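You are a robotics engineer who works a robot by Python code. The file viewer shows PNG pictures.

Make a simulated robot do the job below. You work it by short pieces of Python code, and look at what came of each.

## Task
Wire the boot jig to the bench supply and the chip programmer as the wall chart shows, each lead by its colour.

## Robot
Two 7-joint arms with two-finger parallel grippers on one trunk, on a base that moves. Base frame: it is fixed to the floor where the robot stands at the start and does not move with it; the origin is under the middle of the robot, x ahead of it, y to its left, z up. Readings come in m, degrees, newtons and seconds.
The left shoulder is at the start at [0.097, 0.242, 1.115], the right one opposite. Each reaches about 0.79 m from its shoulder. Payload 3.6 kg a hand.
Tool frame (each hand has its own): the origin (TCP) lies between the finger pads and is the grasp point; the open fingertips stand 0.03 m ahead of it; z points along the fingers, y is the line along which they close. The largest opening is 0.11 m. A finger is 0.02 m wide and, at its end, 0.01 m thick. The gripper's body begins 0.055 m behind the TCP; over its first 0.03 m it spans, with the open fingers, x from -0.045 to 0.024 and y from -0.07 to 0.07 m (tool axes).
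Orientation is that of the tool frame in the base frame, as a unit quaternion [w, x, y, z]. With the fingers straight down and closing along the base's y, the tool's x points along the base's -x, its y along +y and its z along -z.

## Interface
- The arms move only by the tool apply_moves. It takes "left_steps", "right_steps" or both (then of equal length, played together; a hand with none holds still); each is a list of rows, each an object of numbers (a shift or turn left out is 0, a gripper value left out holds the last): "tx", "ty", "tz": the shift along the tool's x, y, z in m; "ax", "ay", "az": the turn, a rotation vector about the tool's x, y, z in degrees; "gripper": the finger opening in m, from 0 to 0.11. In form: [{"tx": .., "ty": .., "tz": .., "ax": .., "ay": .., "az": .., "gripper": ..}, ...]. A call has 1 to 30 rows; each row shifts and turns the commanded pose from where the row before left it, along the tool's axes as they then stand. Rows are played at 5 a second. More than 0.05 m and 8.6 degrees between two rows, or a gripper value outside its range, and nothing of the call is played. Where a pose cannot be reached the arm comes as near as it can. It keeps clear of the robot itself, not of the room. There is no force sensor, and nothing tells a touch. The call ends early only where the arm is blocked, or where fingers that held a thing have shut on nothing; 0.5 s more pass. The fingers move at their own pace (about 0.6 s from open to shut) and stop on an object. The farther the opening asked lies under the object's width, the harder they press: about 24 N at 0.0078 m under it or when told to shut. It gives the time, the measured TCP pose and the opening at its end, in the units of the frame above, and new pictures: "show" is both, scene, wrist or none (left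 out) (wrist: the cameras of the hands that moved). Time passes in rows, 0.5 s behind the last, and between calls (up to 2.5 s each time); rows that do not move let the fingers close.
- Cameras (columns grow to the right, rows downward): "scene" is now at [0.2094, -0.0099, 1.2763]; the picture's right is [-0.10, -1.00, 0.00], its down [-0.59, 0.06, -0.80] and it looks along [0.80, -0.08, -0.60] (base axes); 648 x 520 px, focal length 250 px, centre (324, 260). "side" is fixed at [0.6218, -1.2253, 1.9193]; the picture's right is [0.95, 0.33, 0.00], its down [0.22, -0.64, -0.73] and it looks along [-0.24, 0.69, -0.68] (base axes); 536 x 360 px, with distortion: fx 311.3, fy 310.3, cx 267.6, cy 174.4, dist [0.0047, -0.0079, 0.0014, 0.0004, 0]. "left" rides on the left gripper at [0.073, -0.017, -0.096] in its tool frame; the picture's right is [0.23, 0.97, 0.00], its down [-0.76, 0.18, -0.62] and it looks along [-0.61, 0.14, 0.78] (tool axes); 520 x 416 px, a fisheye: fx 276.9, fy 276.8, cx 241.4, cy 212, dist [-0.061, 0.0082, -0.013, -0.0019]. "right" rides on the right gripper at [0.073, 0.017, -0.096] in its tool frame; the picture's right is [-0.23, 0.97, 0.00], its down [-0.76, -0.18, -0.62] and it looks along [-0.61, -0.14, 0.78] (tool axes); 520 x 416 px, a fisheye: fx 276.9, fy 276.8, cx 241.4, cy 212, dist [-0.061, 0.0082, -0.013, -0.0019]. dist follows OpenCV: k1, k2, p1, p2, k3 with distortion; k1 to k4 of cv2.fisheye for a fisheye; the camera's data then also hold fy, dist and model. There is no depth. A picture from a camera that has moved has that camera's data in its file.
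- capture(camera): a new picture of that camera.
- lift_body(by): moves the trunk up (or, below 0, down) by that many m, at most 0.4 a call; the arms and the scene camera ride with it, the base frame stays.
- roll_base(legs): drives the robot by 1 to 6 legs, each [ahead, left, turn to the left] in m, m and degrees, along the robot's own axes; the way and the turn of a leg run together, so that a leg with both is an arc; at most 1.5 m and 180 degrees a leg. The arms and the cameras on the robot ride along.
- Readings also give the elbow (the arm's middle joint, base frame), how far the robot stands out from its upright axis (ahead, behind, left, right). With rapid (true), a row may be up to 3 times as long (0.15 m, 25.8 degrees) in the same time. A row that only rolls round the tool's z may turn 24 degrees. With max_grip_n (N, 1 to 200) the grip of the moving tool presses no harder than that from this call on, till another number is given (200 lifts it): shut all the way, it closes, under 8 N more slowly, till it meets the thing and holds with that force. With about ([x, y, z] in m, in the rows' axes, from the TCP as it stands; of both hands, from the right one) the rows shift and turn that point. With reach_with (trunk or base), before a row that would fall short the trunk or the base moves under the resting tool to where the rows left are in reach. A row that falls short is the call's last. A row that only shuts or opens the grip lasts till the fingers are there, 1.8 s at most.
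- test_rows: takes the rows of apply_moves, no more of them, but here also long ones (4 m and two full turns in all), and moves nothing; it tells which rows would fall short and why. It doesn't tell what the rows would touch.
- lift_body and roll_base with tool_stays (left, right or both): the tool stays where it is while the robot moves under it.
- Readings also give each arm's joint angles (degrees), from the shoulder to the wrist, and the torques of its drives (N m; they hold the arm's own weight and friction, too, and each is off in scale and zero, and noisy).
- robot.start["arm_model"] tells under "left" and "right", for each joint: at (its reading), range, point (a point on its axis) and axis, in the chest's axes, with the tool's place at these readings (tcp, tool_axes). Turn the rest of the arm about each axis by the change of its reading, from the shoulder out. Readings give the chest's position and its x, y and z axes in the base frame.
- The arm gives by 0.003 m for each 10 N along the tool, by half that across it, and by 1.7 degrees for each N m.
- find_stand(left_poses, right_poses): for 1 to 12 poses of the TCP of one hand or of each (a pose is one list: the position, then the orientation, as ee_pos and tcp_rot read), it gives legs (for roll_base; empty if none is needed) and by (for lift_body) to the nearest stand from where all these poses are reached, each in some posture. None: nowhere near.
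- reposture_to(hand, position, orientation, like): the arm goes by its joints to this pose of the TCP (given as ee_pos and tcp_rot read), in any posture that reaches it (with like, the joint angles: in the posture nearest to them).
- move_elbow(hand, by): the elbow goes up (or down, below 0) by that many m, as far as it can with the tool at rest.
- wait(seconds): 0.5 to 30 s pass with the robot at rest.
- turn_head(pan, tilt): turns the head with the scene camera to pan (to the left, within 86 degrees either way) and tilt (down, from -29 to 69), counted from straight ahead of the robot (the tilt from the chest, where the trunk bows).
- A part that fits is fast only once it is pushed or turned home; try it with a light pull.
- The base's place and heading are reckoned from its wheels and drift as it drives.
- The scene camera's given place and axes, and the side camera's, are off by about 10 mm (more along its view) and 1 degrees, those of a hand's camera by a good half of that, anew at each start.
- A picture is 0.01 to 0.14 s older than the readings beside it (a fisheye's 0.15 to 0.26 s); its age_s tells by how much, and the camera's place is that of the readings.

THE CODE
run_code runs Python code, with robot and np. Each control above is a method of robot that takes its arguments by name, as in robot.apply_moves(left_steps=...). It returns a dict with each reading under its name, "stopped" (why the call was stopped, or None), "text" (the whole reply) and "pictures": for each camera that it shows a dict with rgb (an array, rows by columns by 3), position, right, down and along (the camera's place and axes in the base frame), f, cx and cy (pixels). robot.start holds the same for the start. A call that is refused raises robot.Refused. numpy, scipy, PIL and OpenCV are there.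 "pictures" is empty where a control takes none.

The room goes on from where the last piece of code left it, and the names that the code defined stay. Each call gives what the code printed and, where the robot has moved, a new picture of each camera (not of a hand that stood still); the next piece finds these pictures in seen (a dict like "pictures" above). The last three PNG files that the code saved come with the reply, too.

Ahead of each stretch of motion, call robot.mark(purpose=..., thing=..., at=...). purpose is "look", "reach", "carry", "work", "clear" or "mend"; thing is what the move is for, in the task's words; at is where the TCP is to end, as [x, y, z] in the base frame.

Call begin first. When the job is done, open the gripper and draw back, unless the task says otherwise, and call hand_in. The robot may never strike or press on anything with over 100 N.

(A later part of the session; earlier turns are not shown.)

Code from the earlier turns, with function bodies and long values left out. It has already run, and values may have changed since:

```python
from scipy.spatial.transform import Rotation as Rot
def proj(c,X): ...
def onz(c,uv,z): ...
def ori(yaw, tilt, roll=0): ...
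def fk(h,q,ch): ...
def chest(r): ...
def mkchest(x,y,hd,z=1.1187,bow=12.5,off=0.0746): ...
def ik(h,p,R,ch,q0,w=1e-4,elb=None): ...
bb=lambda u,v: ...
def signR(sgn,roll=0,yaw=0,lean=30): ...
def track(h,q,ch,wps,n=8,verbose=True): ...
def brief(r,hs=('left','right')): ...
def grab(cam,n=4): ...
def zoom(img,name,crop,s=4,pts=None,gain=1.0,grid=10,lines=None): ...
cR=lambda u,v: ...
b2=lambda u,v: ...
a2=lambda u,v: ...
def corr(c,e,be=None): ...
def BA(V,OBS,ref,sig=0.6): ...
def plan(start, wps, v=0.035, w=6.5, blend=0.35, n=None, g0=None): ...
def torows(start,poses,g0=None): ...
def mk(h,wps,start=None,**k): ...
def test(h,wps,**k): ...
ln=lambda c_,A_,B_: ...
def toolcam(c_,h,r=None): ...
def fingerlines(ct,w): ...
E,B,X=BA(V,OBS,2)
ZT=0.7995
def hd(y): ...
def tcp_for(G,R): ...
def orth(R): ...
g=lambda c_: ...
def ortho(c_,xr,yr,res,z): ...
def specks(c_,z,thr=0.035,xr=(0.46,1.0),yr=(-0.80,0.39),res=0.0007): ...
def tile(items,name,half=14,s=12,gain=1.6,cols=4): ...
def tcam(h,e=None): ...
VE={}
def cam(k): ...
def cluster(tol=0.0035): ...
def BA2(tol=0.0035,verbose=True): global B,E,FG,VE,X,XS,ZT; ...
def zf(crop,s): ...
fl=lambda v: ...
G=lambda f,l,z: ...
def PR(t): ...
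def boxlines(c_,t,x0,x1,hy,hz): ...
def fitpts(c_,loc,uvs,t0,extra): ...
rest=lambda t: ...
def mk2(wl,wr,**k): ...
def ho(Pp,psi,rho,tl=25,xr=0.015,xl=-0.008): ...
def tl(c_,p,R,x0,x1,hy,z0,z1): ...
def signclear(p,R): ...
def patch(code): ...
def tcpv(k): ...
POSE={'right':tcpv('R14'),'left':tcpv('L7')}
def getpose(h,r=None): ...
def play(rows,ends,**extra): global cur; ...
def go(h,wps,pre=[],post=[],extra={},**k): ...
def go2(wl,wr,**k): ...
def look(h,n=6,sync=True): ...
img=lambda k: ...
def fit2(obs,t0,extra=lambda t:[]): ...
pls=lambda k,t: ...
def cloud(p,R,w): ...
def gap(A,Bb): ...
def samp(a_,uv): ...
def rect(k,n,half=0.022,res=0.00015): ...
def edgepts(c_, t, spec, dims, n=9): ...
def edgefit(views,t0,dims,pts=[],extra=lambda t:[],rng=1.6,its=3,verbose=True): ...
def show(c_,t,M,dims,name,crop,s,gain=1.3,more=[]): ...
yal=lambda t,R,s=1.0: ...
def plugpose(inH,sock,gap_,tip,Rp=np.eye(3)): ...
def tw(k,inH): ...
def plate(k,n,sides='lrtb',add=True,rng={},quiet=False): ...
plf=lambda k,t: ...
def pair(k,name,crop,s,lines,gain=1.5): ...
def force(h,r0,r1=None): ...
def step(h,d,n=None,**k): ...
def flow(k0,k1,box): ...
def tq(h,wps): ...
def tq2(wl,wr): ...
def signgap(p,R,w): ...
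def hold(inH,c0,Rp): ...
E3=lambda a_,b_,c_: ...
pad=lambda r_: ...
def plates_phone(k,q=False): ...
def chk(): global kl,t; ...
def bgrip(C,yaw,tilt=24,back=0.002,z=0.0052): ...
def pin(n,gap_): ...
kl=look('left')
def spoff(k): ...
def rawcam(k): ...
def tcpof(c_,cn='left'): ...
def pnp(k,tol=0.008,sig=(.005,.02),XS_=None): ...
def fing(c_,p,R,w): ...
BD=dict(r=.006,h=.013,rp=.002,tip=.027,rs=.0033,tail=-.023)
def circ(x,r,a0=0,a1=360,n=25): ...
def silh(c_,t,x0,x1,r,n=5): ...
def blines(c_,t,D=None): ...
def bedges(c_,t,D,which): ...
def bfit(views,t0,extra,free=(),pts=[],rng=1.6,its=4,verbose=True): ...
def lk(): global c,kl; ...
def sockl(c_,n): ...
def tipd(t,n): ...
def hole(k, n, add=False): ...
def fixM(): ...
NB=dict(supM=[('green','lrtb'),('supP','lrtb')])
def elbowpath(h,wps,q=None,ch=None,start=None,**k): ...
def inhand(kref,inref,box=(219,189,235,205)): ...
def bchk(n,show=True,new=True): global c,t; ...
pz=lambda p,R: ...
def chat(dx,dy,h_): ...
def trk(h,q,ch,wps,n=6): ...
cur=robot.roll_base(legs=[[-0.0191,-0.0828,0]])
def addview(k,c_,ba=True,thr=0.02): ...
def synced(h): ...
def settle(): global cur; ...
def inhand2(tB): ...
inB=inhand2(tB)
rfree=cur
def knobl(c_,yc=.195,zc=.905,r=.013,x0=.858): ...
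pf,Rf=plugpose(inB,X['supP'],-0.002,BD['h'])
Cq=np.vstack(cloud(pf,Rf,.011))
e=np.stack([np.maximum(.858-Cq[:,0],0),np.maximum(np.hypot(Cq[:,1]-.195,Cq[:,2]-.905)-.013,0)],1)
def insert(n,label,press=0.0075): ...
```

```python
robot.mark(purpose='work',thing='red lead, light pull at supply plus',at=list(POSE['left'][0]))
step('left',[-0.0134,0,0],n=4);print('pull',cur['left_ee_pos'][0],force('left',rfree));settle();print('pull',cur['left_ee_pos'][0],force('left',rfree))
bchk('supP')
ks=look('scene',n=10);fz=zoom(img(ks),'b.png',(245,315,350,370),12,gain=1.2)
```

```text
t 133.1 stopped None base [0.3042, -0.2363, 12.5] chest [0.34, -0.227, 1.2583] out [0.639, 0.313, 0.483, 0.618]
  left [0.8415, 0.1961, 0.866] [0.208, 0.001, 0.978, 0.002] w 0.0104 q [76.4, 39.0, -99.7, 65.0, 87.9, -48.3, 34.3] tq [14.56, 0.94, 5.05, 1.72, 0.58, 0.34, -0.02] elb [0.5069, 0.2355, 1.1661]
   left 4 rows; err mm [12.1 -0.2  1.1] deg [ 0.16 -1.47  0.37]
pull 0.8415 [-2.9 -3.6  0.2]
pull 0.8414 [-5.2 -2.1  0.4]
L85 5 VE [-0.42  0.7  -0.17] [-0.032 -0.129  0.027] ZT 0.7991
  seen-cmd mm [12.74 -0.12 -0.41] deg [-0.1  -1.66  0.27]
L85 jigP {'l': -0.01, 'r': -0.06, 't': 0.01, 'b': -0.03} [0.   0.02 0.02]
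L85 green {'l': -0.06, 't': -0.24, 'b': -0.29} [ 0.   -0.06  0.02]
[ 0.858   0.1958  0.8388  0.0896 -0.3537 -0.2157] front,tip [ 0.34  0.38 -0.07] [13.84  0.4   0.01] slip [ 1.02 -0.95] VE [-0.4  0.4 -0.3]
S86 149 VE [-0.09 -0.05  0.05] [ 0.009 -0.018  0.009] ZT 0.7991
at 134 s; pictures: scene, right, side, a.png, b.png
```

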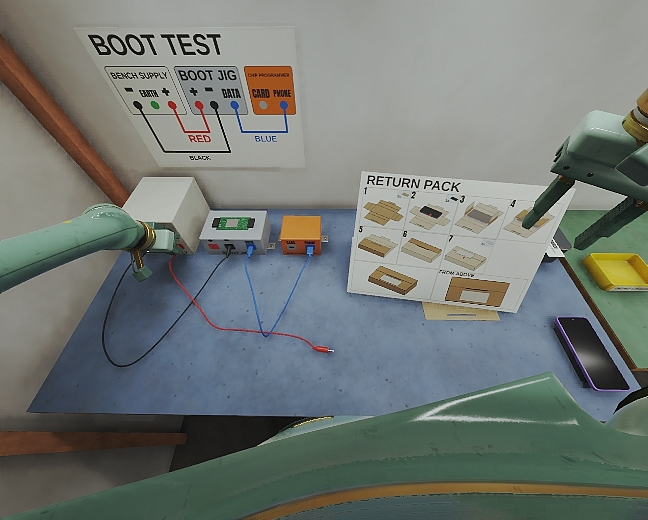

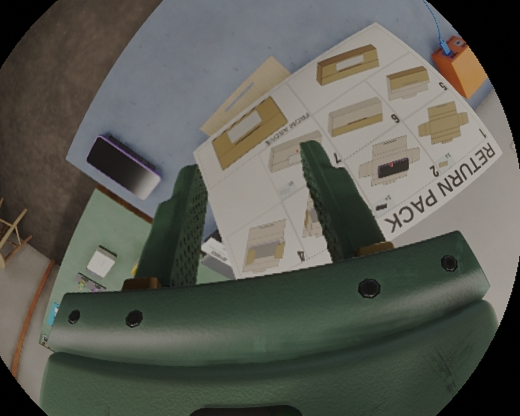

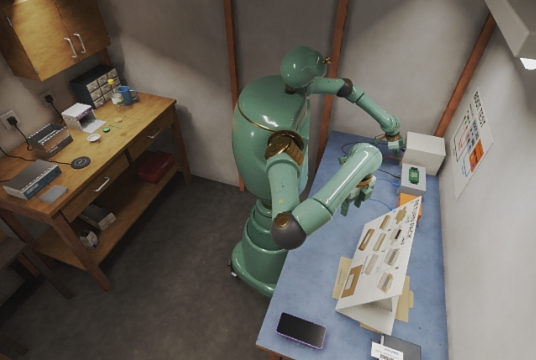

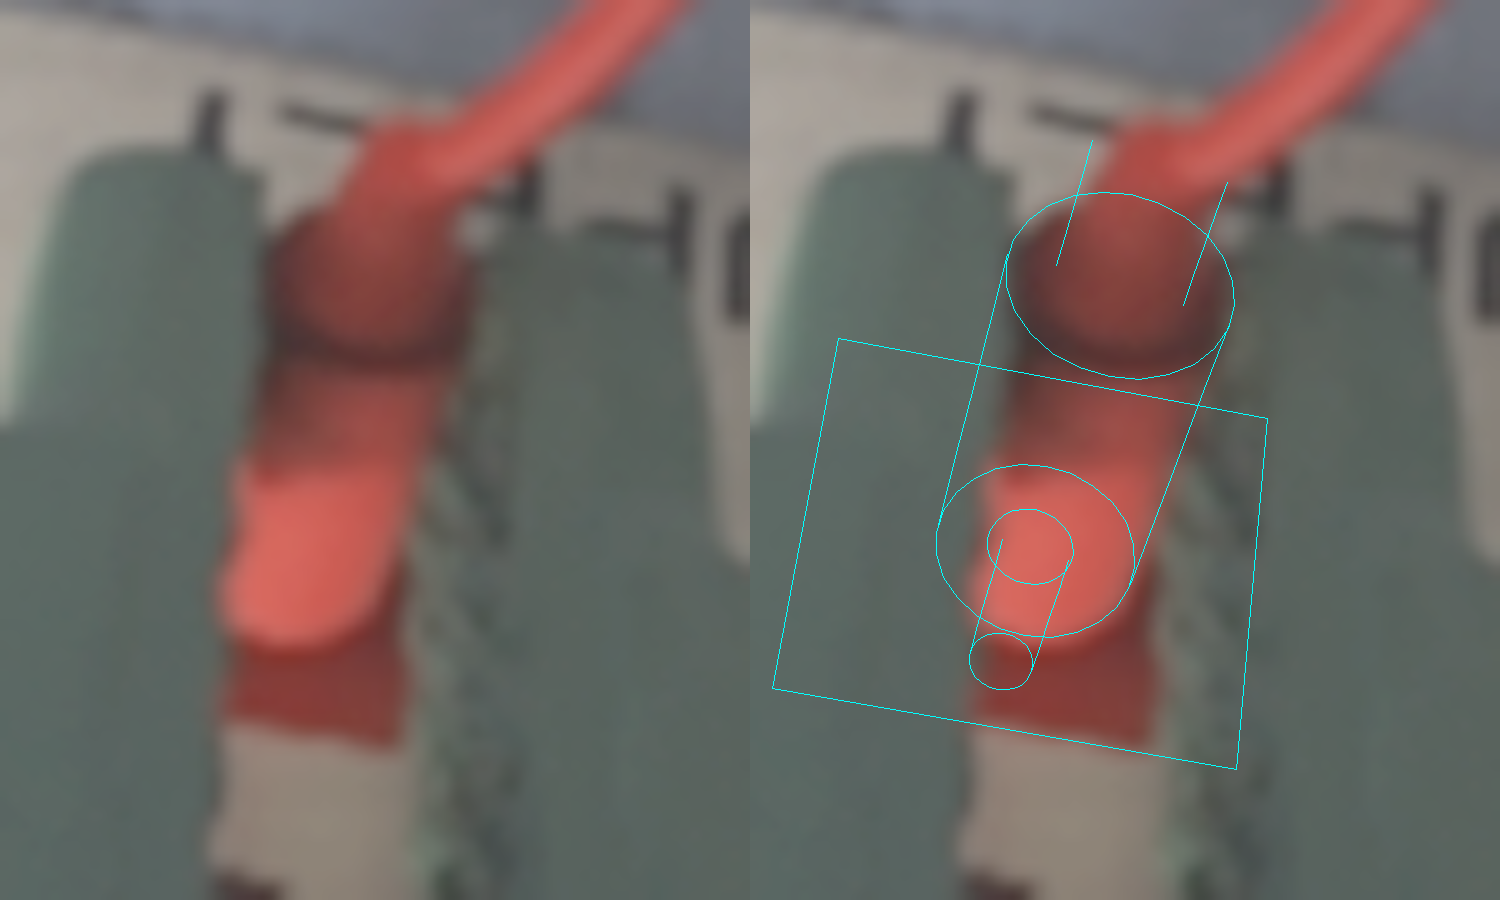

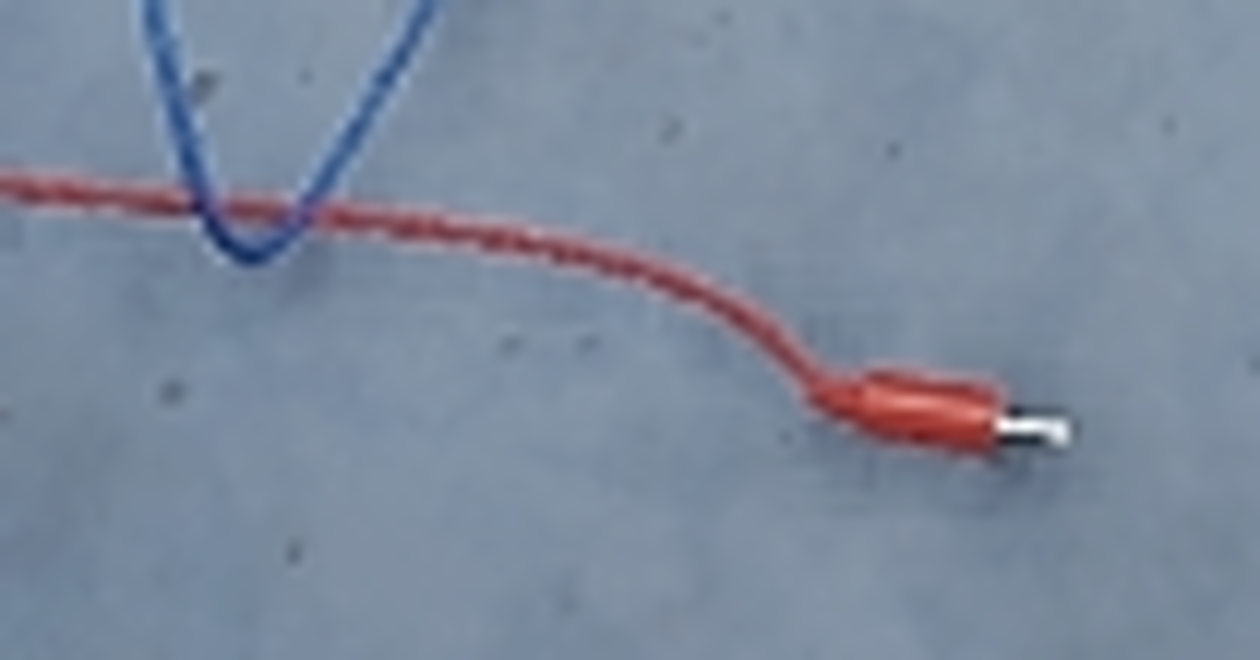

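```python
c=cam(ks)
tB,_=bfit([(c,['l','r'])],[*onz(c,fz(930,412),ZT+.006),-97,0],lambda t,D:[(t[2]-ZT-.006)/.0001,t[4]/.2],pts=[(c,'tip',fz(1062,430),.4),(c,'h',fz(997,422),.4),(c,'tail',fz(815,395),.5)])
pg,Rg=bgrip(tB,tB[3],z=0.0055);ph=pg-Rg@[0,0,0.028]
p,R=POSE['left'];POSE['left']=(p+[-0.0045,-0.001,0.001],R);p,R=POSE['left']
W=[((0.74,0.04,0.945),ori(-35,24)),((0.635,-0.16,0.92),ori(-80,24)),(ph,Rg)]
txt=tq('left',[(p-R@[0,0,.05],R)]+W+[(pg,Rg)]);print(txt);assert 'every row' in txt
print('camera at grip',pg+Rg@[0.073,-0.017,-0.096])
robot.mark(purpose='clear',thing='red lead at supply plus',at=list(p-R@[0,0,.05]))
go('left',[(p-R@[0,0,.05],R)],pre=[{'gripper':0.028}],n=3)
kRed=grab('left',4)
robot.mark(purpose='reach',thing='red lead, second plug',at=list(pg))
go('left',W,blend=0.5,w=7.5);settle()
lk();p,R=POSE['left'];print('seen-goal',(p-ph)*1000,np.degrees(Rot.from_matrix(R@Rg.T).as_rotvec()),'VE',VE[kl]*1000)
t,Dm=bfit([(c,['l','r','f1','f2','b'])],tB,lambda t,D:[(t[2]-ZT-.006)/.0001,t[4]/.2],free=('r','h'))
pair(kl,'a.png',(200,110,265,185),10,blines(c,t),gain=1.3)
ks=look('scene',n=10);zoom(img(ks),'b.png',(115,225,275,290),8,gain=1.4);zoom(kRed['rgb'],'c.png',(60,60,420,260),4,gain=1.4)
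```

```text
fit [  0.5978  -0.2119   0.8051 -98.4577  -0.0008] sd [0.35 0.71 0.1  1.82 0.2 ] 
 res [ 1.3 -3.7 -4.  -0.1  0.3 -0.3  0.8  1.3 -0.3  0.7 -0.9  0.2 -0.  -0. ]
every row is in reach
camera at grip [ 0.5987 -0.0907  0.89  ]
t 135.1 stopped None base [0.3039, -0.2363, 12.6] chest [0.3384, -0.2279, 1.2581] out [0.618, 0.313, 0.517, 0.619]
  left [0.817, 0.1934, 0.9126] [0.207, 0.002, 0.978, 0.001] w 0.0285 q [82.6, 46.3, -101.9, 78.7, 87.4, -53.8, 42.3] tq [14.99, 1.69, 6.1, -0.13, -0.09, 0.25, 0.06] elb [0.4835, 0.2665, 1.1966]
   left 4 rows; err mm [ 0.1 -1.8  1.5] deg [ 0.12  0.4  -0.01]
t 138.6 stopped None base [0.3039, -0.2363, 12.6] chest [0.3385, -0.2281, 1.2577] out [0.407, 0.313, 0.386, 0.619]
  left [0.6022, -0.1869, 0.8585] [0.131, 0.741, 0.639, -0.16] w 0.0285 q [74.4, 19.9, -110.5, 107.8, 85.2, -57.0, -4.1] tq [11.98, -0.46, 5.52, 2.6, 0.18, 0.28, 0.08] elb [0.5578, 0.1519, 1.14]
   left 16 rows; err mm [ 0.6 -0.4  0.9] deg [ 0.23  0.56 -0.12]
L87 11 VE [-1.09 -0.33  0.58] [-0.04  -0.064 -0.048] ZT 0.7991
  seen-cmd mm [ 1.23 -1.22  1.35] deg [0.18 0.49 0.03]
seen-goal [ 1.273  -1.3856  1.1988] [ 0.157   0.5289 -0.0494] VE [-0.8595 -0.4114  0.8041 -0.9323 -2.6977 -0.8519]
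fit [  0.5985  -0.2121   0.8051 -98.86     0.0016   0.0058   0.0131] sd [0.07 0.22 0.1  0.46 0.2  0.08 0.16] 
 res [ 0.5  0.1 -0.3  0.4 -0.  -0.4 -0.3  0.1  0.4 -0.3  0.1 -0.3 -0.6 -0.   0.6  0.   0. ]
S88 100 VE [-0.02 -0.03  0.  ] [ 0.01  -0.016  0.003] ZT 0.7991
at 139 s; pictures: scene, left, side, a.png, b.png, c.png
```

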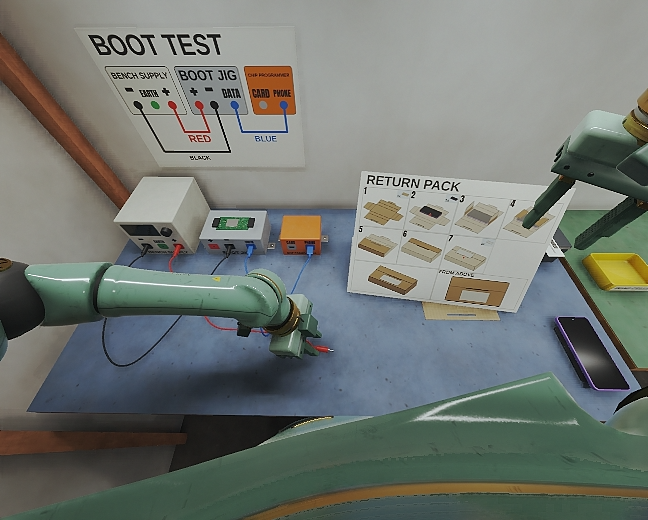

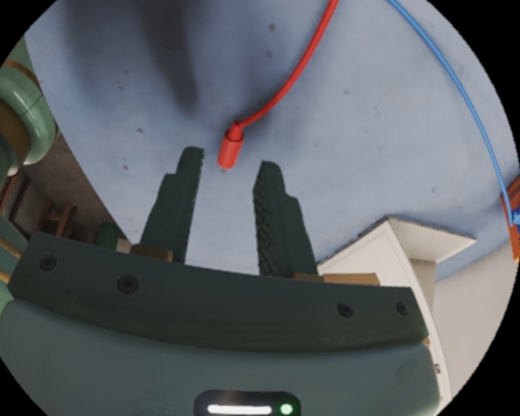

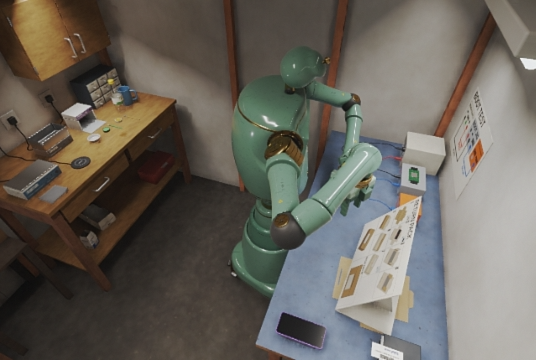

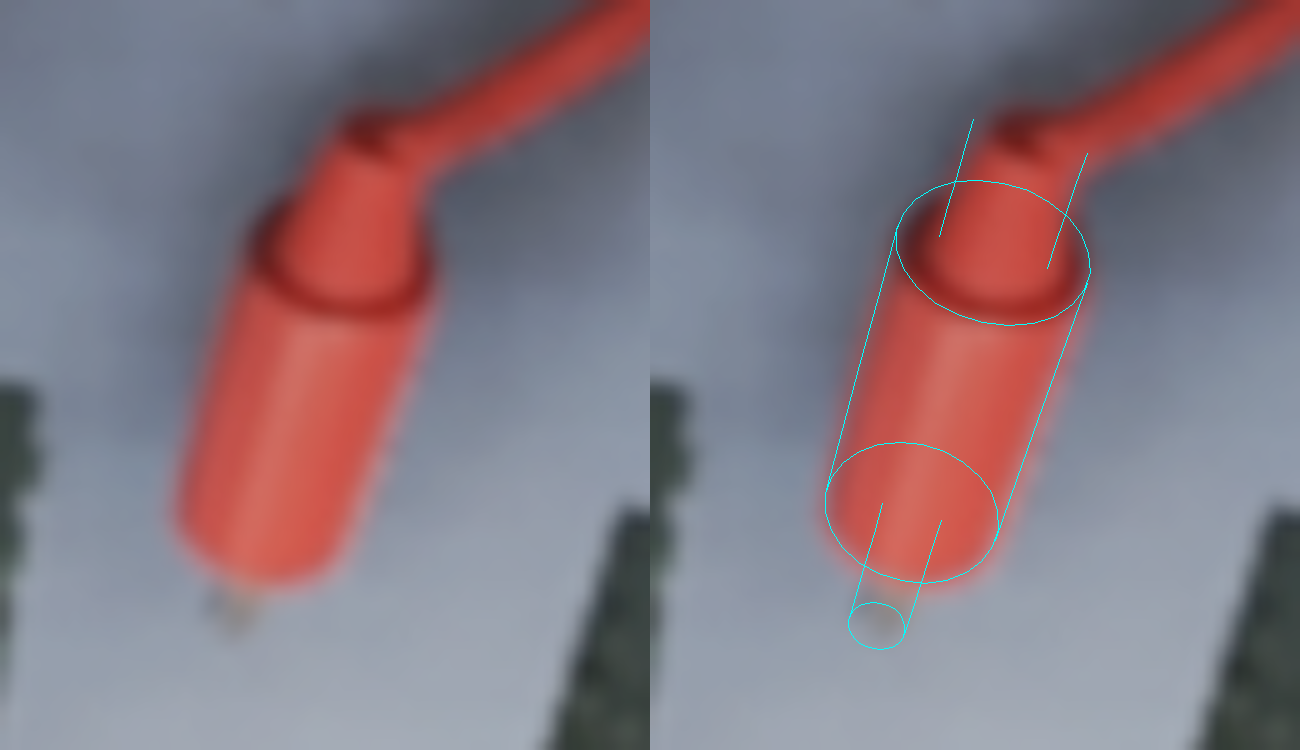

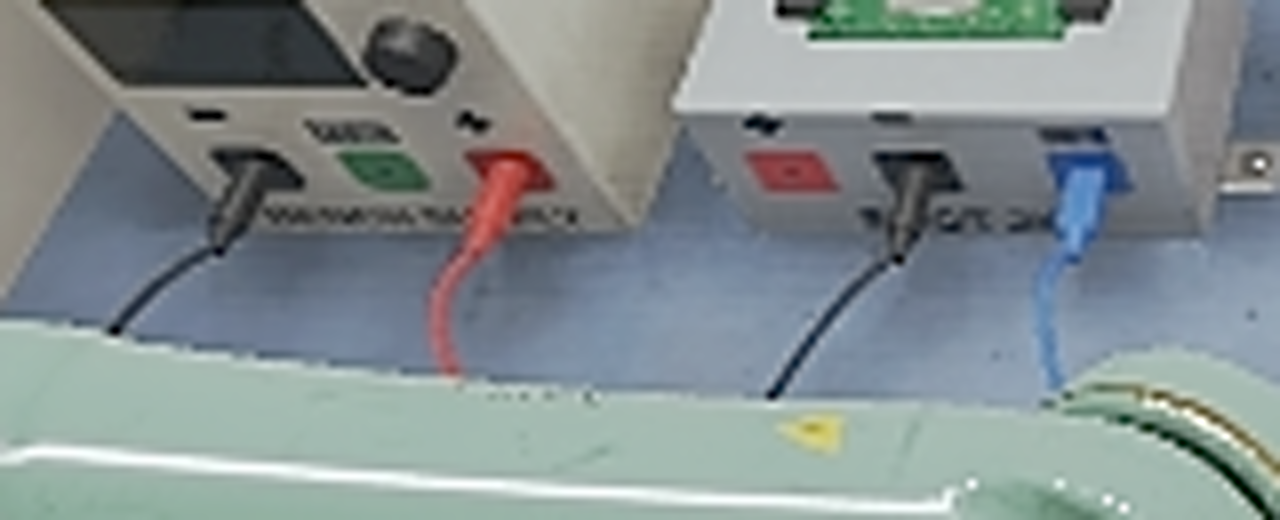

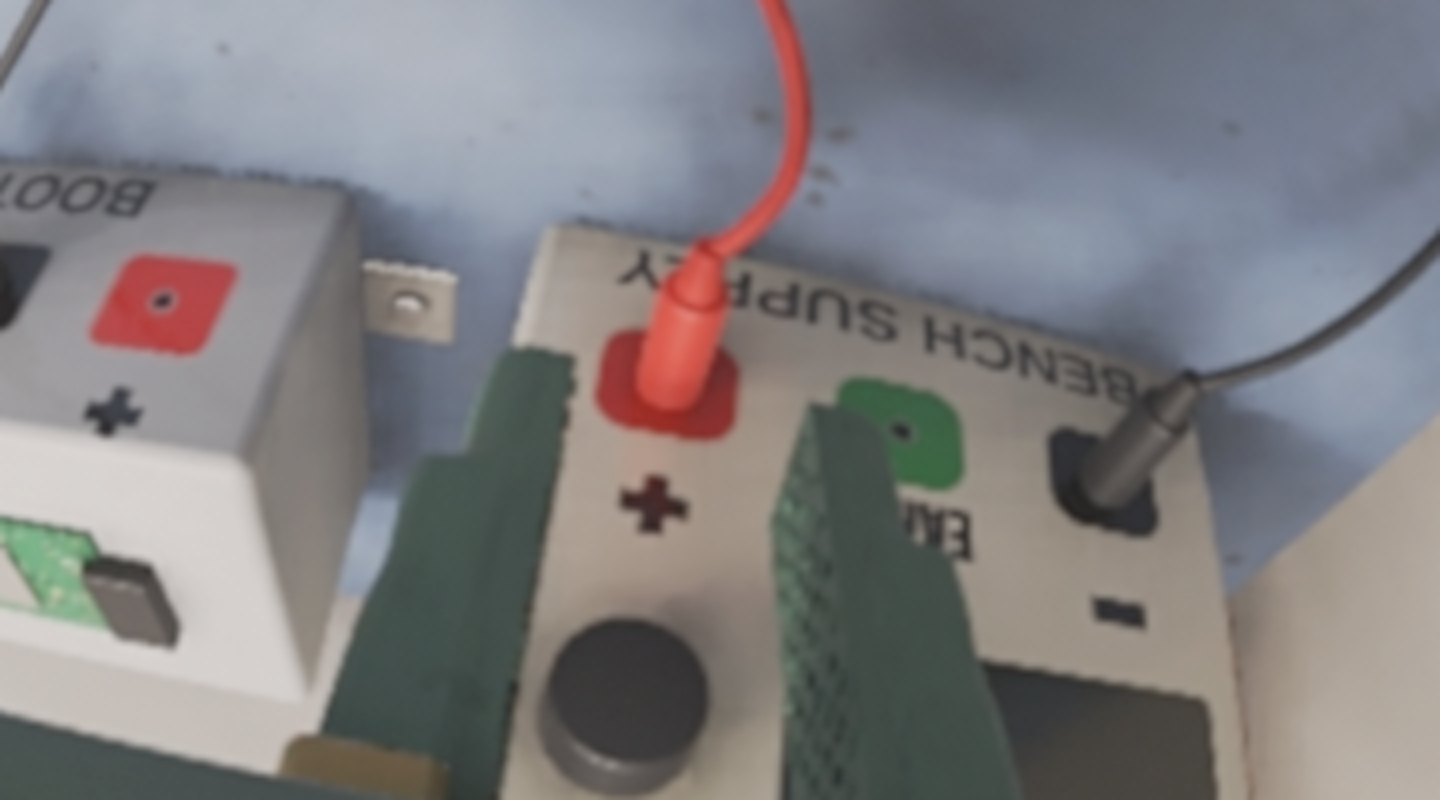

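```python
tB=t.copy();pg,Rg=bgrip(tB,tB[3]+0.2,z=0.0052,back=0.0027)
go('left',[(pg,Rg)],n=4,post=[{},{'gripper':0.0}])
lk();p,R=POSE['left'];print('seen-goal',(p-pg)*1000,np.degrees(Rot.from_matrix(R@Rg.T).as_rotvec()),'tip z',((p+R@[0,0,.03])[2]-ZT)*1000)
inB=inhand2(tB);print(inB[0]*1000,inB[1][:,0]);k0=kl
pair(kl,'a.png',(195,135,270,215),10,blines(c,tw(kl,inB)),gain=1.5)
zoom(grab('scene',8)['rgb'],'b.png',(190,290,350,380),8,gain=1.3)
```

```text
t 140.7 stopped None base [0.3039, -0.2363, 12.6] chest [0.3385, -0.228, 1.2577] out [0.401, 0.313, 0.375, 0.619]
  left [0.5997, -0.1977, 0.8317] [0.137, 0.74, 0.639, -0.16] w 0.0111 q [70.5, 17.9, -111.0, 103.7, 81.5, -54.9, -5.2] tq [11.24, -0.53, 5.23, 3.16, 0.12, 0.35, 0.09] elb [0.5556, 0.1403, 1.1182]
   left 6 rows; err mm [-1.1 -0.4 -0. ] deg [-0.3   0.14  0.26]
L89 12 VE [-1.66  0.15  1.07] [-0.067  0.112 -0.097] ZT 0.7991
  seen-cmd mm [-0.52 -0.46  0.32] deg [-0.33  0.    0.37]
seen-goal [-0.5012 -0.6051  0.1716] [-0.371   0.0931  0.2569] tip z 5.452581599556083
fit [  0.5979  -0.2118   0.8051 -98.1593   0.0962] sd [0.1  0.22 0.1  0.28 0.21] 
 res [-1.2 -0.2  0.1 -1.3 -0.  -0.  -0.2  0.4  0.7 -0.2  0.5  0.1 -0.5]
before closing [-1.9074  0.358  30.2638]
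[-1.7307 -0.3528 30.2056] [-0.9101  0.0043  0.4143]
at 141 s; pictures: scene, left, side, a.png, b.png
```

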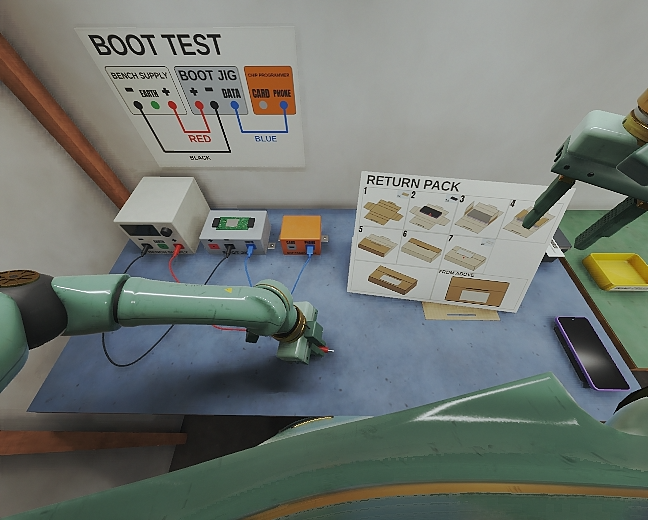

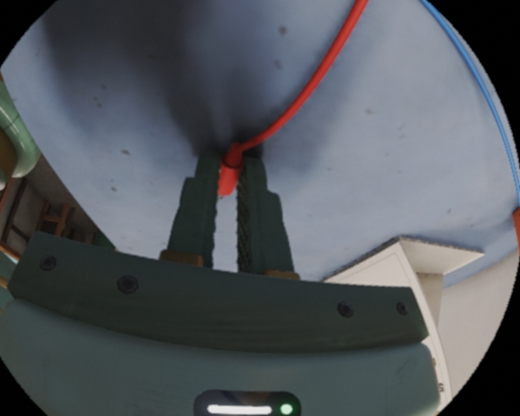

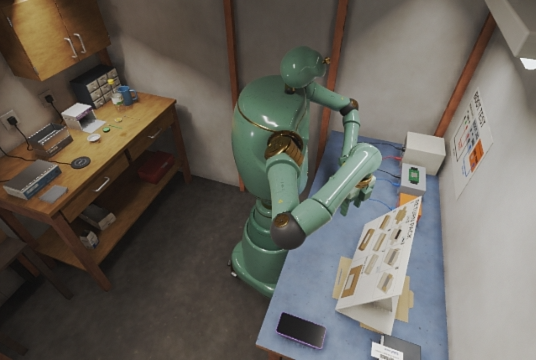

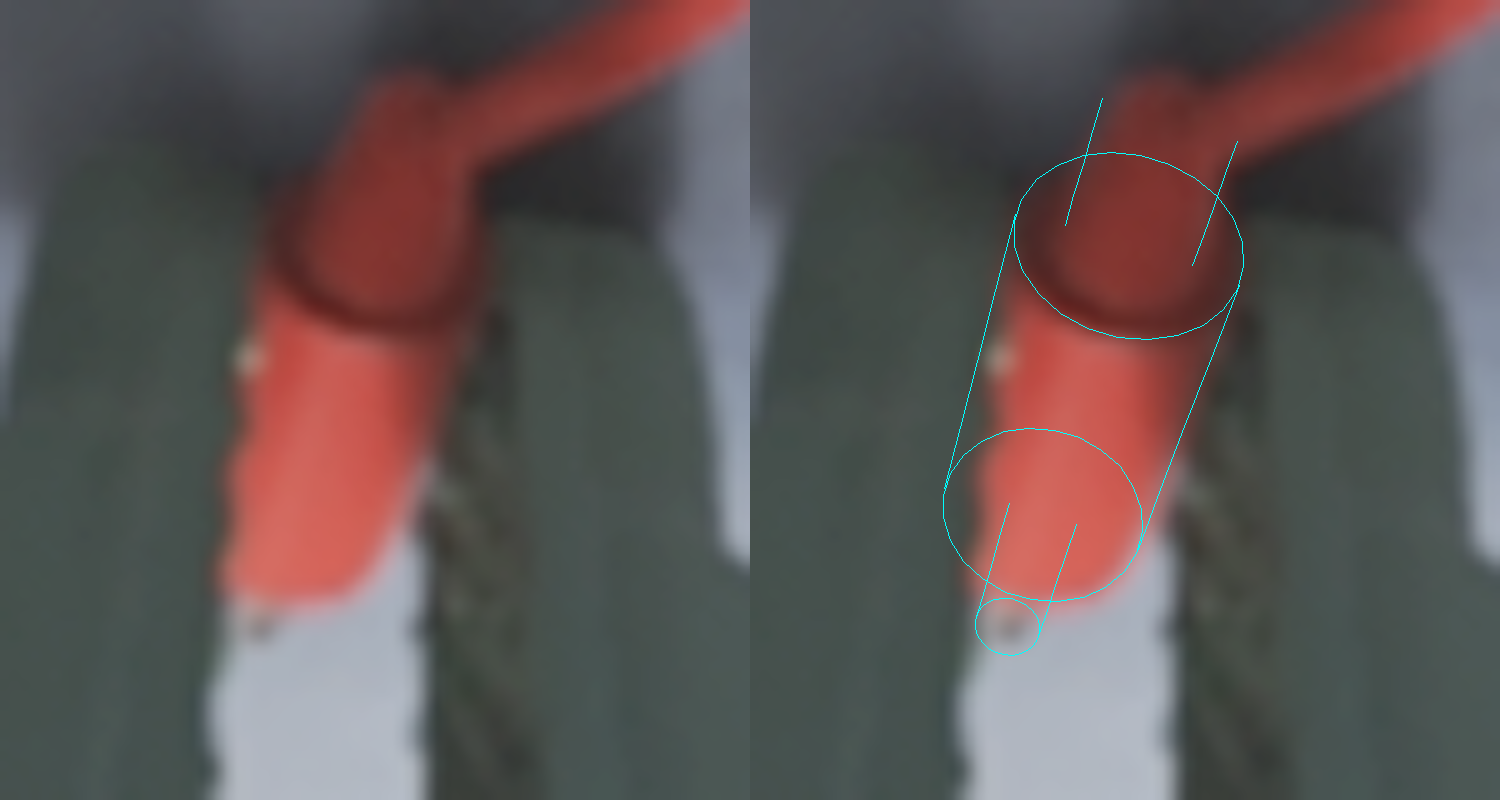

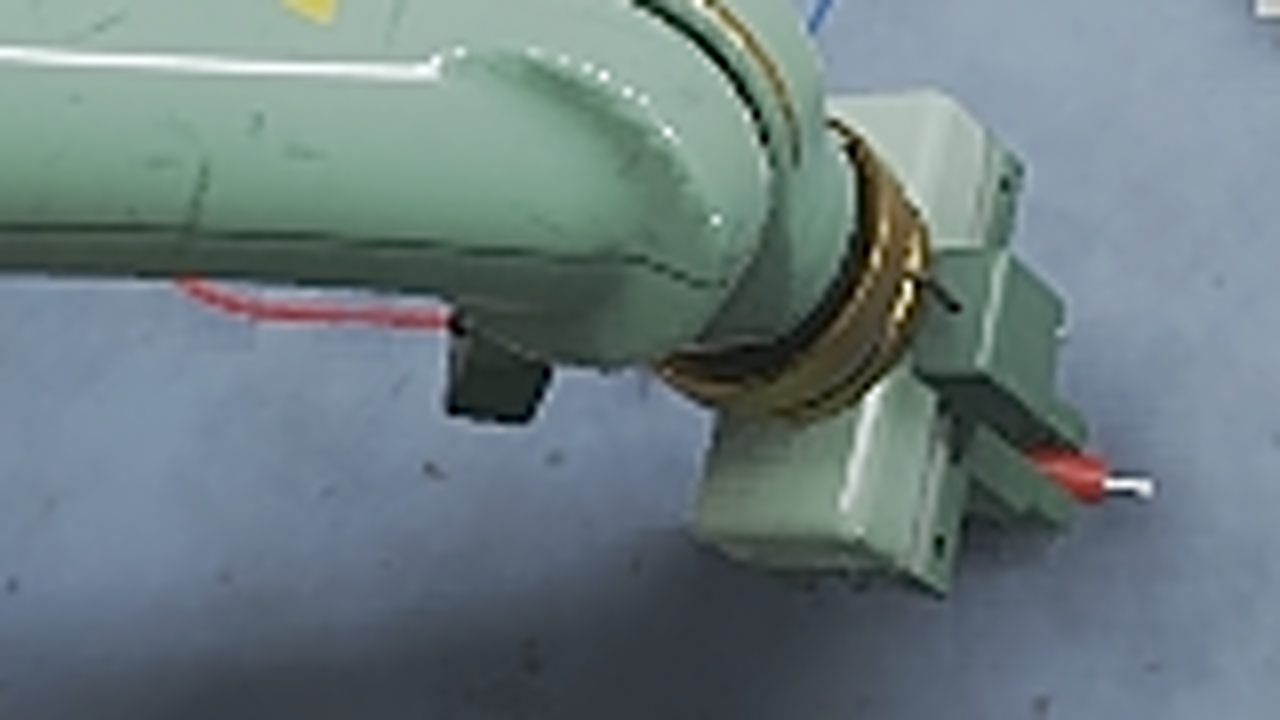

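```python
pp,Rp=plugpose(inB,X['jigP']+[0,-0.002,0],0.008,BD['tip']+.001);p,R=POSE['left']
W=[((0.556,-0.165,0.868),ori(-94,24)),((0.555,-0.04,0.888),ori(-72,24)),((0.66,0.065,0.925),ori(-32,24)),((0.79,0.094,0.908),ori(-3,24)),(pp,Rp)]
rows=mk('left',W,v=0.028,w=7,blend=0.5);txt=robot.test_rows(left_steps=rows)['text'];print(len(rows),txt)
print(elbowpath('left',W,v=0.028,w=7,blend=0.5)[0][:,1].max())
assert 'every row' in txt
robot.mark(purpose='carry',thing='red lead, second plug to jig plus',at=list(pp))
go('left',W,v=0.028,w=7,blend=0.5);settle()
NB['jigP']=[('green','lrtb',{})]
bchk('jigP');rfree=cur;k0=kl
```

```text
22 every row is in reach
0.3
t 145.6 stopped None base [0.3039, -0.2363, 12.6] chest [0.3385, -0.2279, 1.2579] out [0.598, 0.313, 0.474, 0.619]
  left [0.8211, 0.0925, 0.8673] [0.211, 0.005, 0.978, 0.002] w 0.0111 q [75.3, 36.3, -99.2, 81.1, 72.5, -56.8, 61.1] tq [14.83, 1.9, 5.87, 1.05, -0.29, 0.34, 0.09] elb [0.515, 0.227, 1.1606]
   left 22 rows; err mm [ 0.6 -1.6  1.6] deg [ 0.38  0.13 -0.27]
L90 15 VE [ 1.1  -2.29  2.01] [-0.427 -0.139  0.511] ZT 0.7991
  seen-cmd mm [ 1.54  1.63 -2.13] deg [ 0.79 -0.23 -0.53]
L90 green {'l': -0.3, 'r': -0.55, 't': 0.86, 'b': -1.21} [0.   0.13 1.04]
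[ 0.8362  0.0937  0.8401 -0.2305  0.2042  0.2218] front,tip [-20.94  -1.94   1.11] [-7.44 -2.    1.06] slip None VE [-0.8  1.5  0.4]
at 146 s; pictures: scene, left, side, a.png, b.png
```

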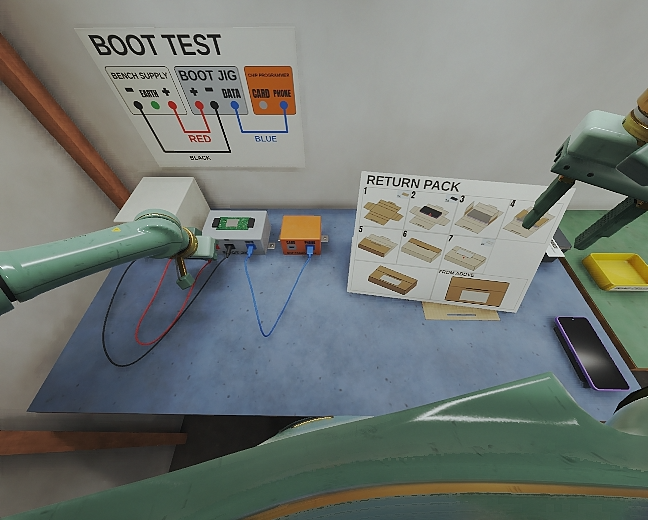

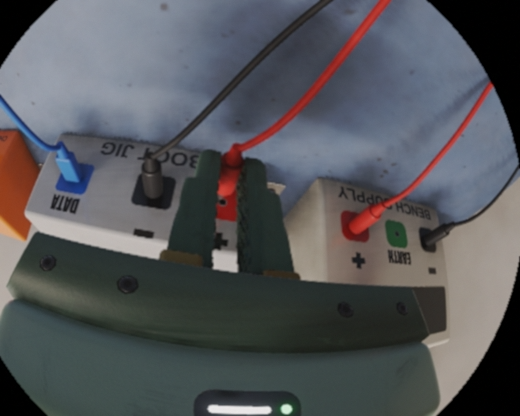

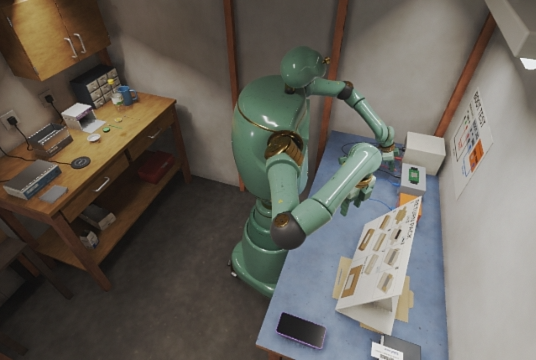

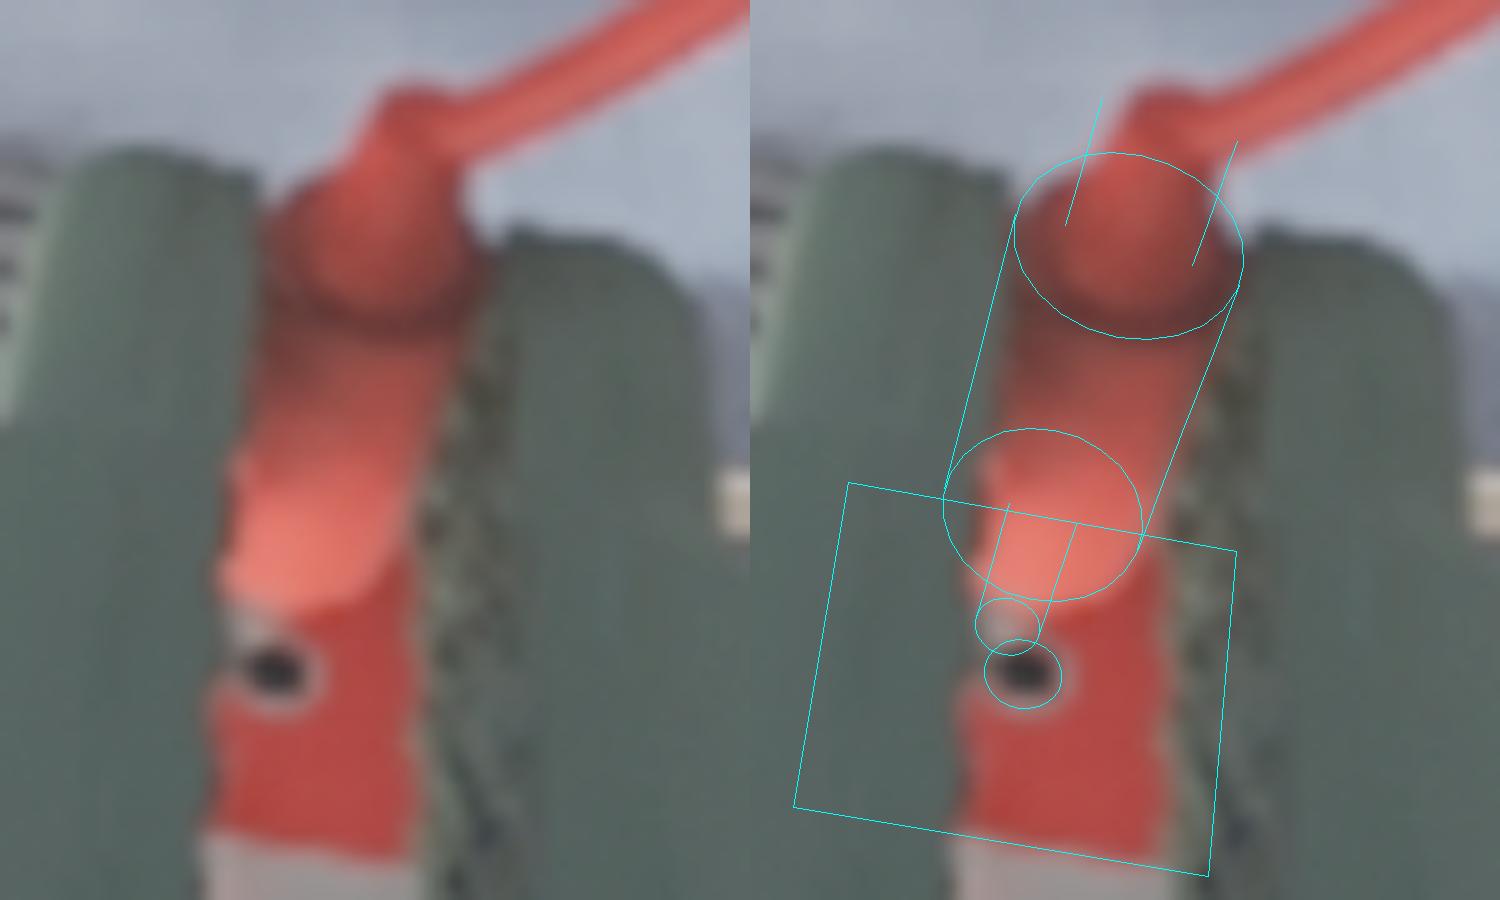

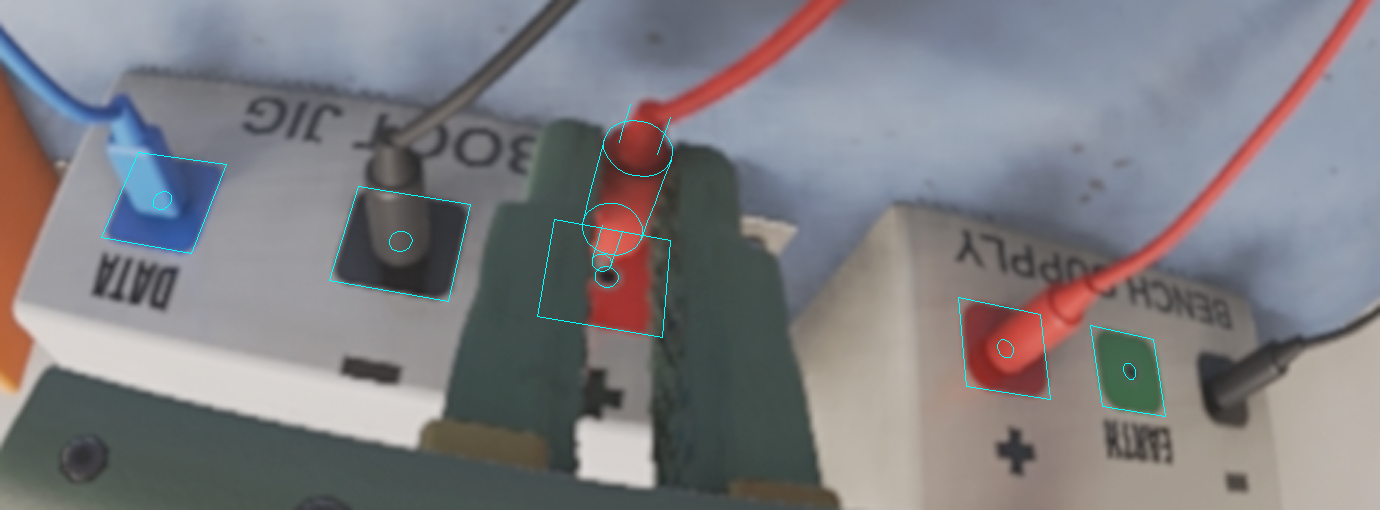

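```python
NB['jigP']=[('green','lrtb',{}),('jigM','lrt',dict(l=(-.005,.007),r=(0,.008))),('jigD','lt',dict(l=(-.005,.007)))]
bchk('jigP',False,new=False)
assert abs(tipd(t,'jigP')[1][1]+2)<1 and abs(tipd(t,'jigP')[1][2]-1)<1
CMD=insert('jigP','red lead, press plug into jig plus');settle()
bchk('jigP');print('cmd lead',(CMD[0]-POSE['left'][0])*1000)
```

```text
L90 green {'l': -0.34, 'r': -0.35, 't': -0.06, 'b': -0.39} [0.   0.   0.16]
L90 jigM {'l': -0.1, 'r': 0.08, 't': 0.0} [ 0.   -0.09  0.  ]
L90 jigD {'l': 0.0, 't': 0.07} [0.   0.   0.07]
[ 0.8361  0.0936  0.8402 -0.2369  0.1724  0.2594] front,tip [-21.02  -2.04   1.16] [-7.52 -2.1   1.12] slip [-0. -0.] VE [-0.9  1.4  0.2]
t 147.5 stopped None base [0.3038, -0.2364, 12.6] chest [0.3383, -0.2282, 1.2579] out [0.613, 0.313, 0.465, 0.619]
  left [0.8351, 0.0956, 0.8659] [0.213, 0.004, 0.977, -0.005] w 0.0111 q [75.0, 34.4, -98.4, 76.3, 74.9, -55.0, 56.6] tq [17.07, 1.86, 6.46, -0.28, -0.74, 0.31, 0.18] elb [0.5197, 0.2192, 1.1565]
   left 6 rows; err mm [-1.4 -0.7 -0. ] deg [-0.43 -0.12 -0.33]
lag 0.00013924518281716036 [ 4.5  1.4 -1.5]
t 148.9 stopped None base [0.3037, -0.2363, 12.6] chest [0.3369, -0.2288, 1.2571] out [0.62, 0.313, 0.455, 0.618]
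  left [0.8432, 0.0951, 0.8665] [0.206, 0.004, 0.978, -0.003] w 0.0111 q [75.1, 32.3, -97.9, 72.7, 77.4, -55.5, 54.0] tq [22.09, -0.58, 10.01, -2.26, -2.19, 1.94, 0.08] elb [0.524, 0.2088, 1.1567]
   left 6 rows; err mm [-8.3 -1.2  0.6] deg [-0.2   0.69 -0.28]
lag 0.007039245182817178 [22.7  0.9 -5.1]
L91 10 VE [0.51 0.3  0.44] [-0.098 -0.023  0.004] ZT 0.7991
  seen-cmd mm [-8.02 -0.04 -0.23] deg [-0.15  0.59 -0.27]
L91 green {'l': -0.39, 'r': -0.36, 't': -0.38, 'b': -0.24} [ 0.   -0.01 -0.07]
L91 jigM {'l': -0.1, 'r': 0.05, 't': -0.07} [ 0.   -0.08 -0.07]
L91 jigD {'l': 0.01, 't': 0.07} [0.   0.01 0.07]
[ 0.8574  0.0957  0.8387 -0.2605  0.6712 -0.1753] front,tip [ 0.3   0.05 -0.42] [13.8  -0.01 -0.58] slip [0.63 1.75] VE [0.5 0.5 0.6]
cmd lead [ 7.8883 -0.0504  0.3034]
at 149 s; pictures: scene, left, side, a.png, b.png
```

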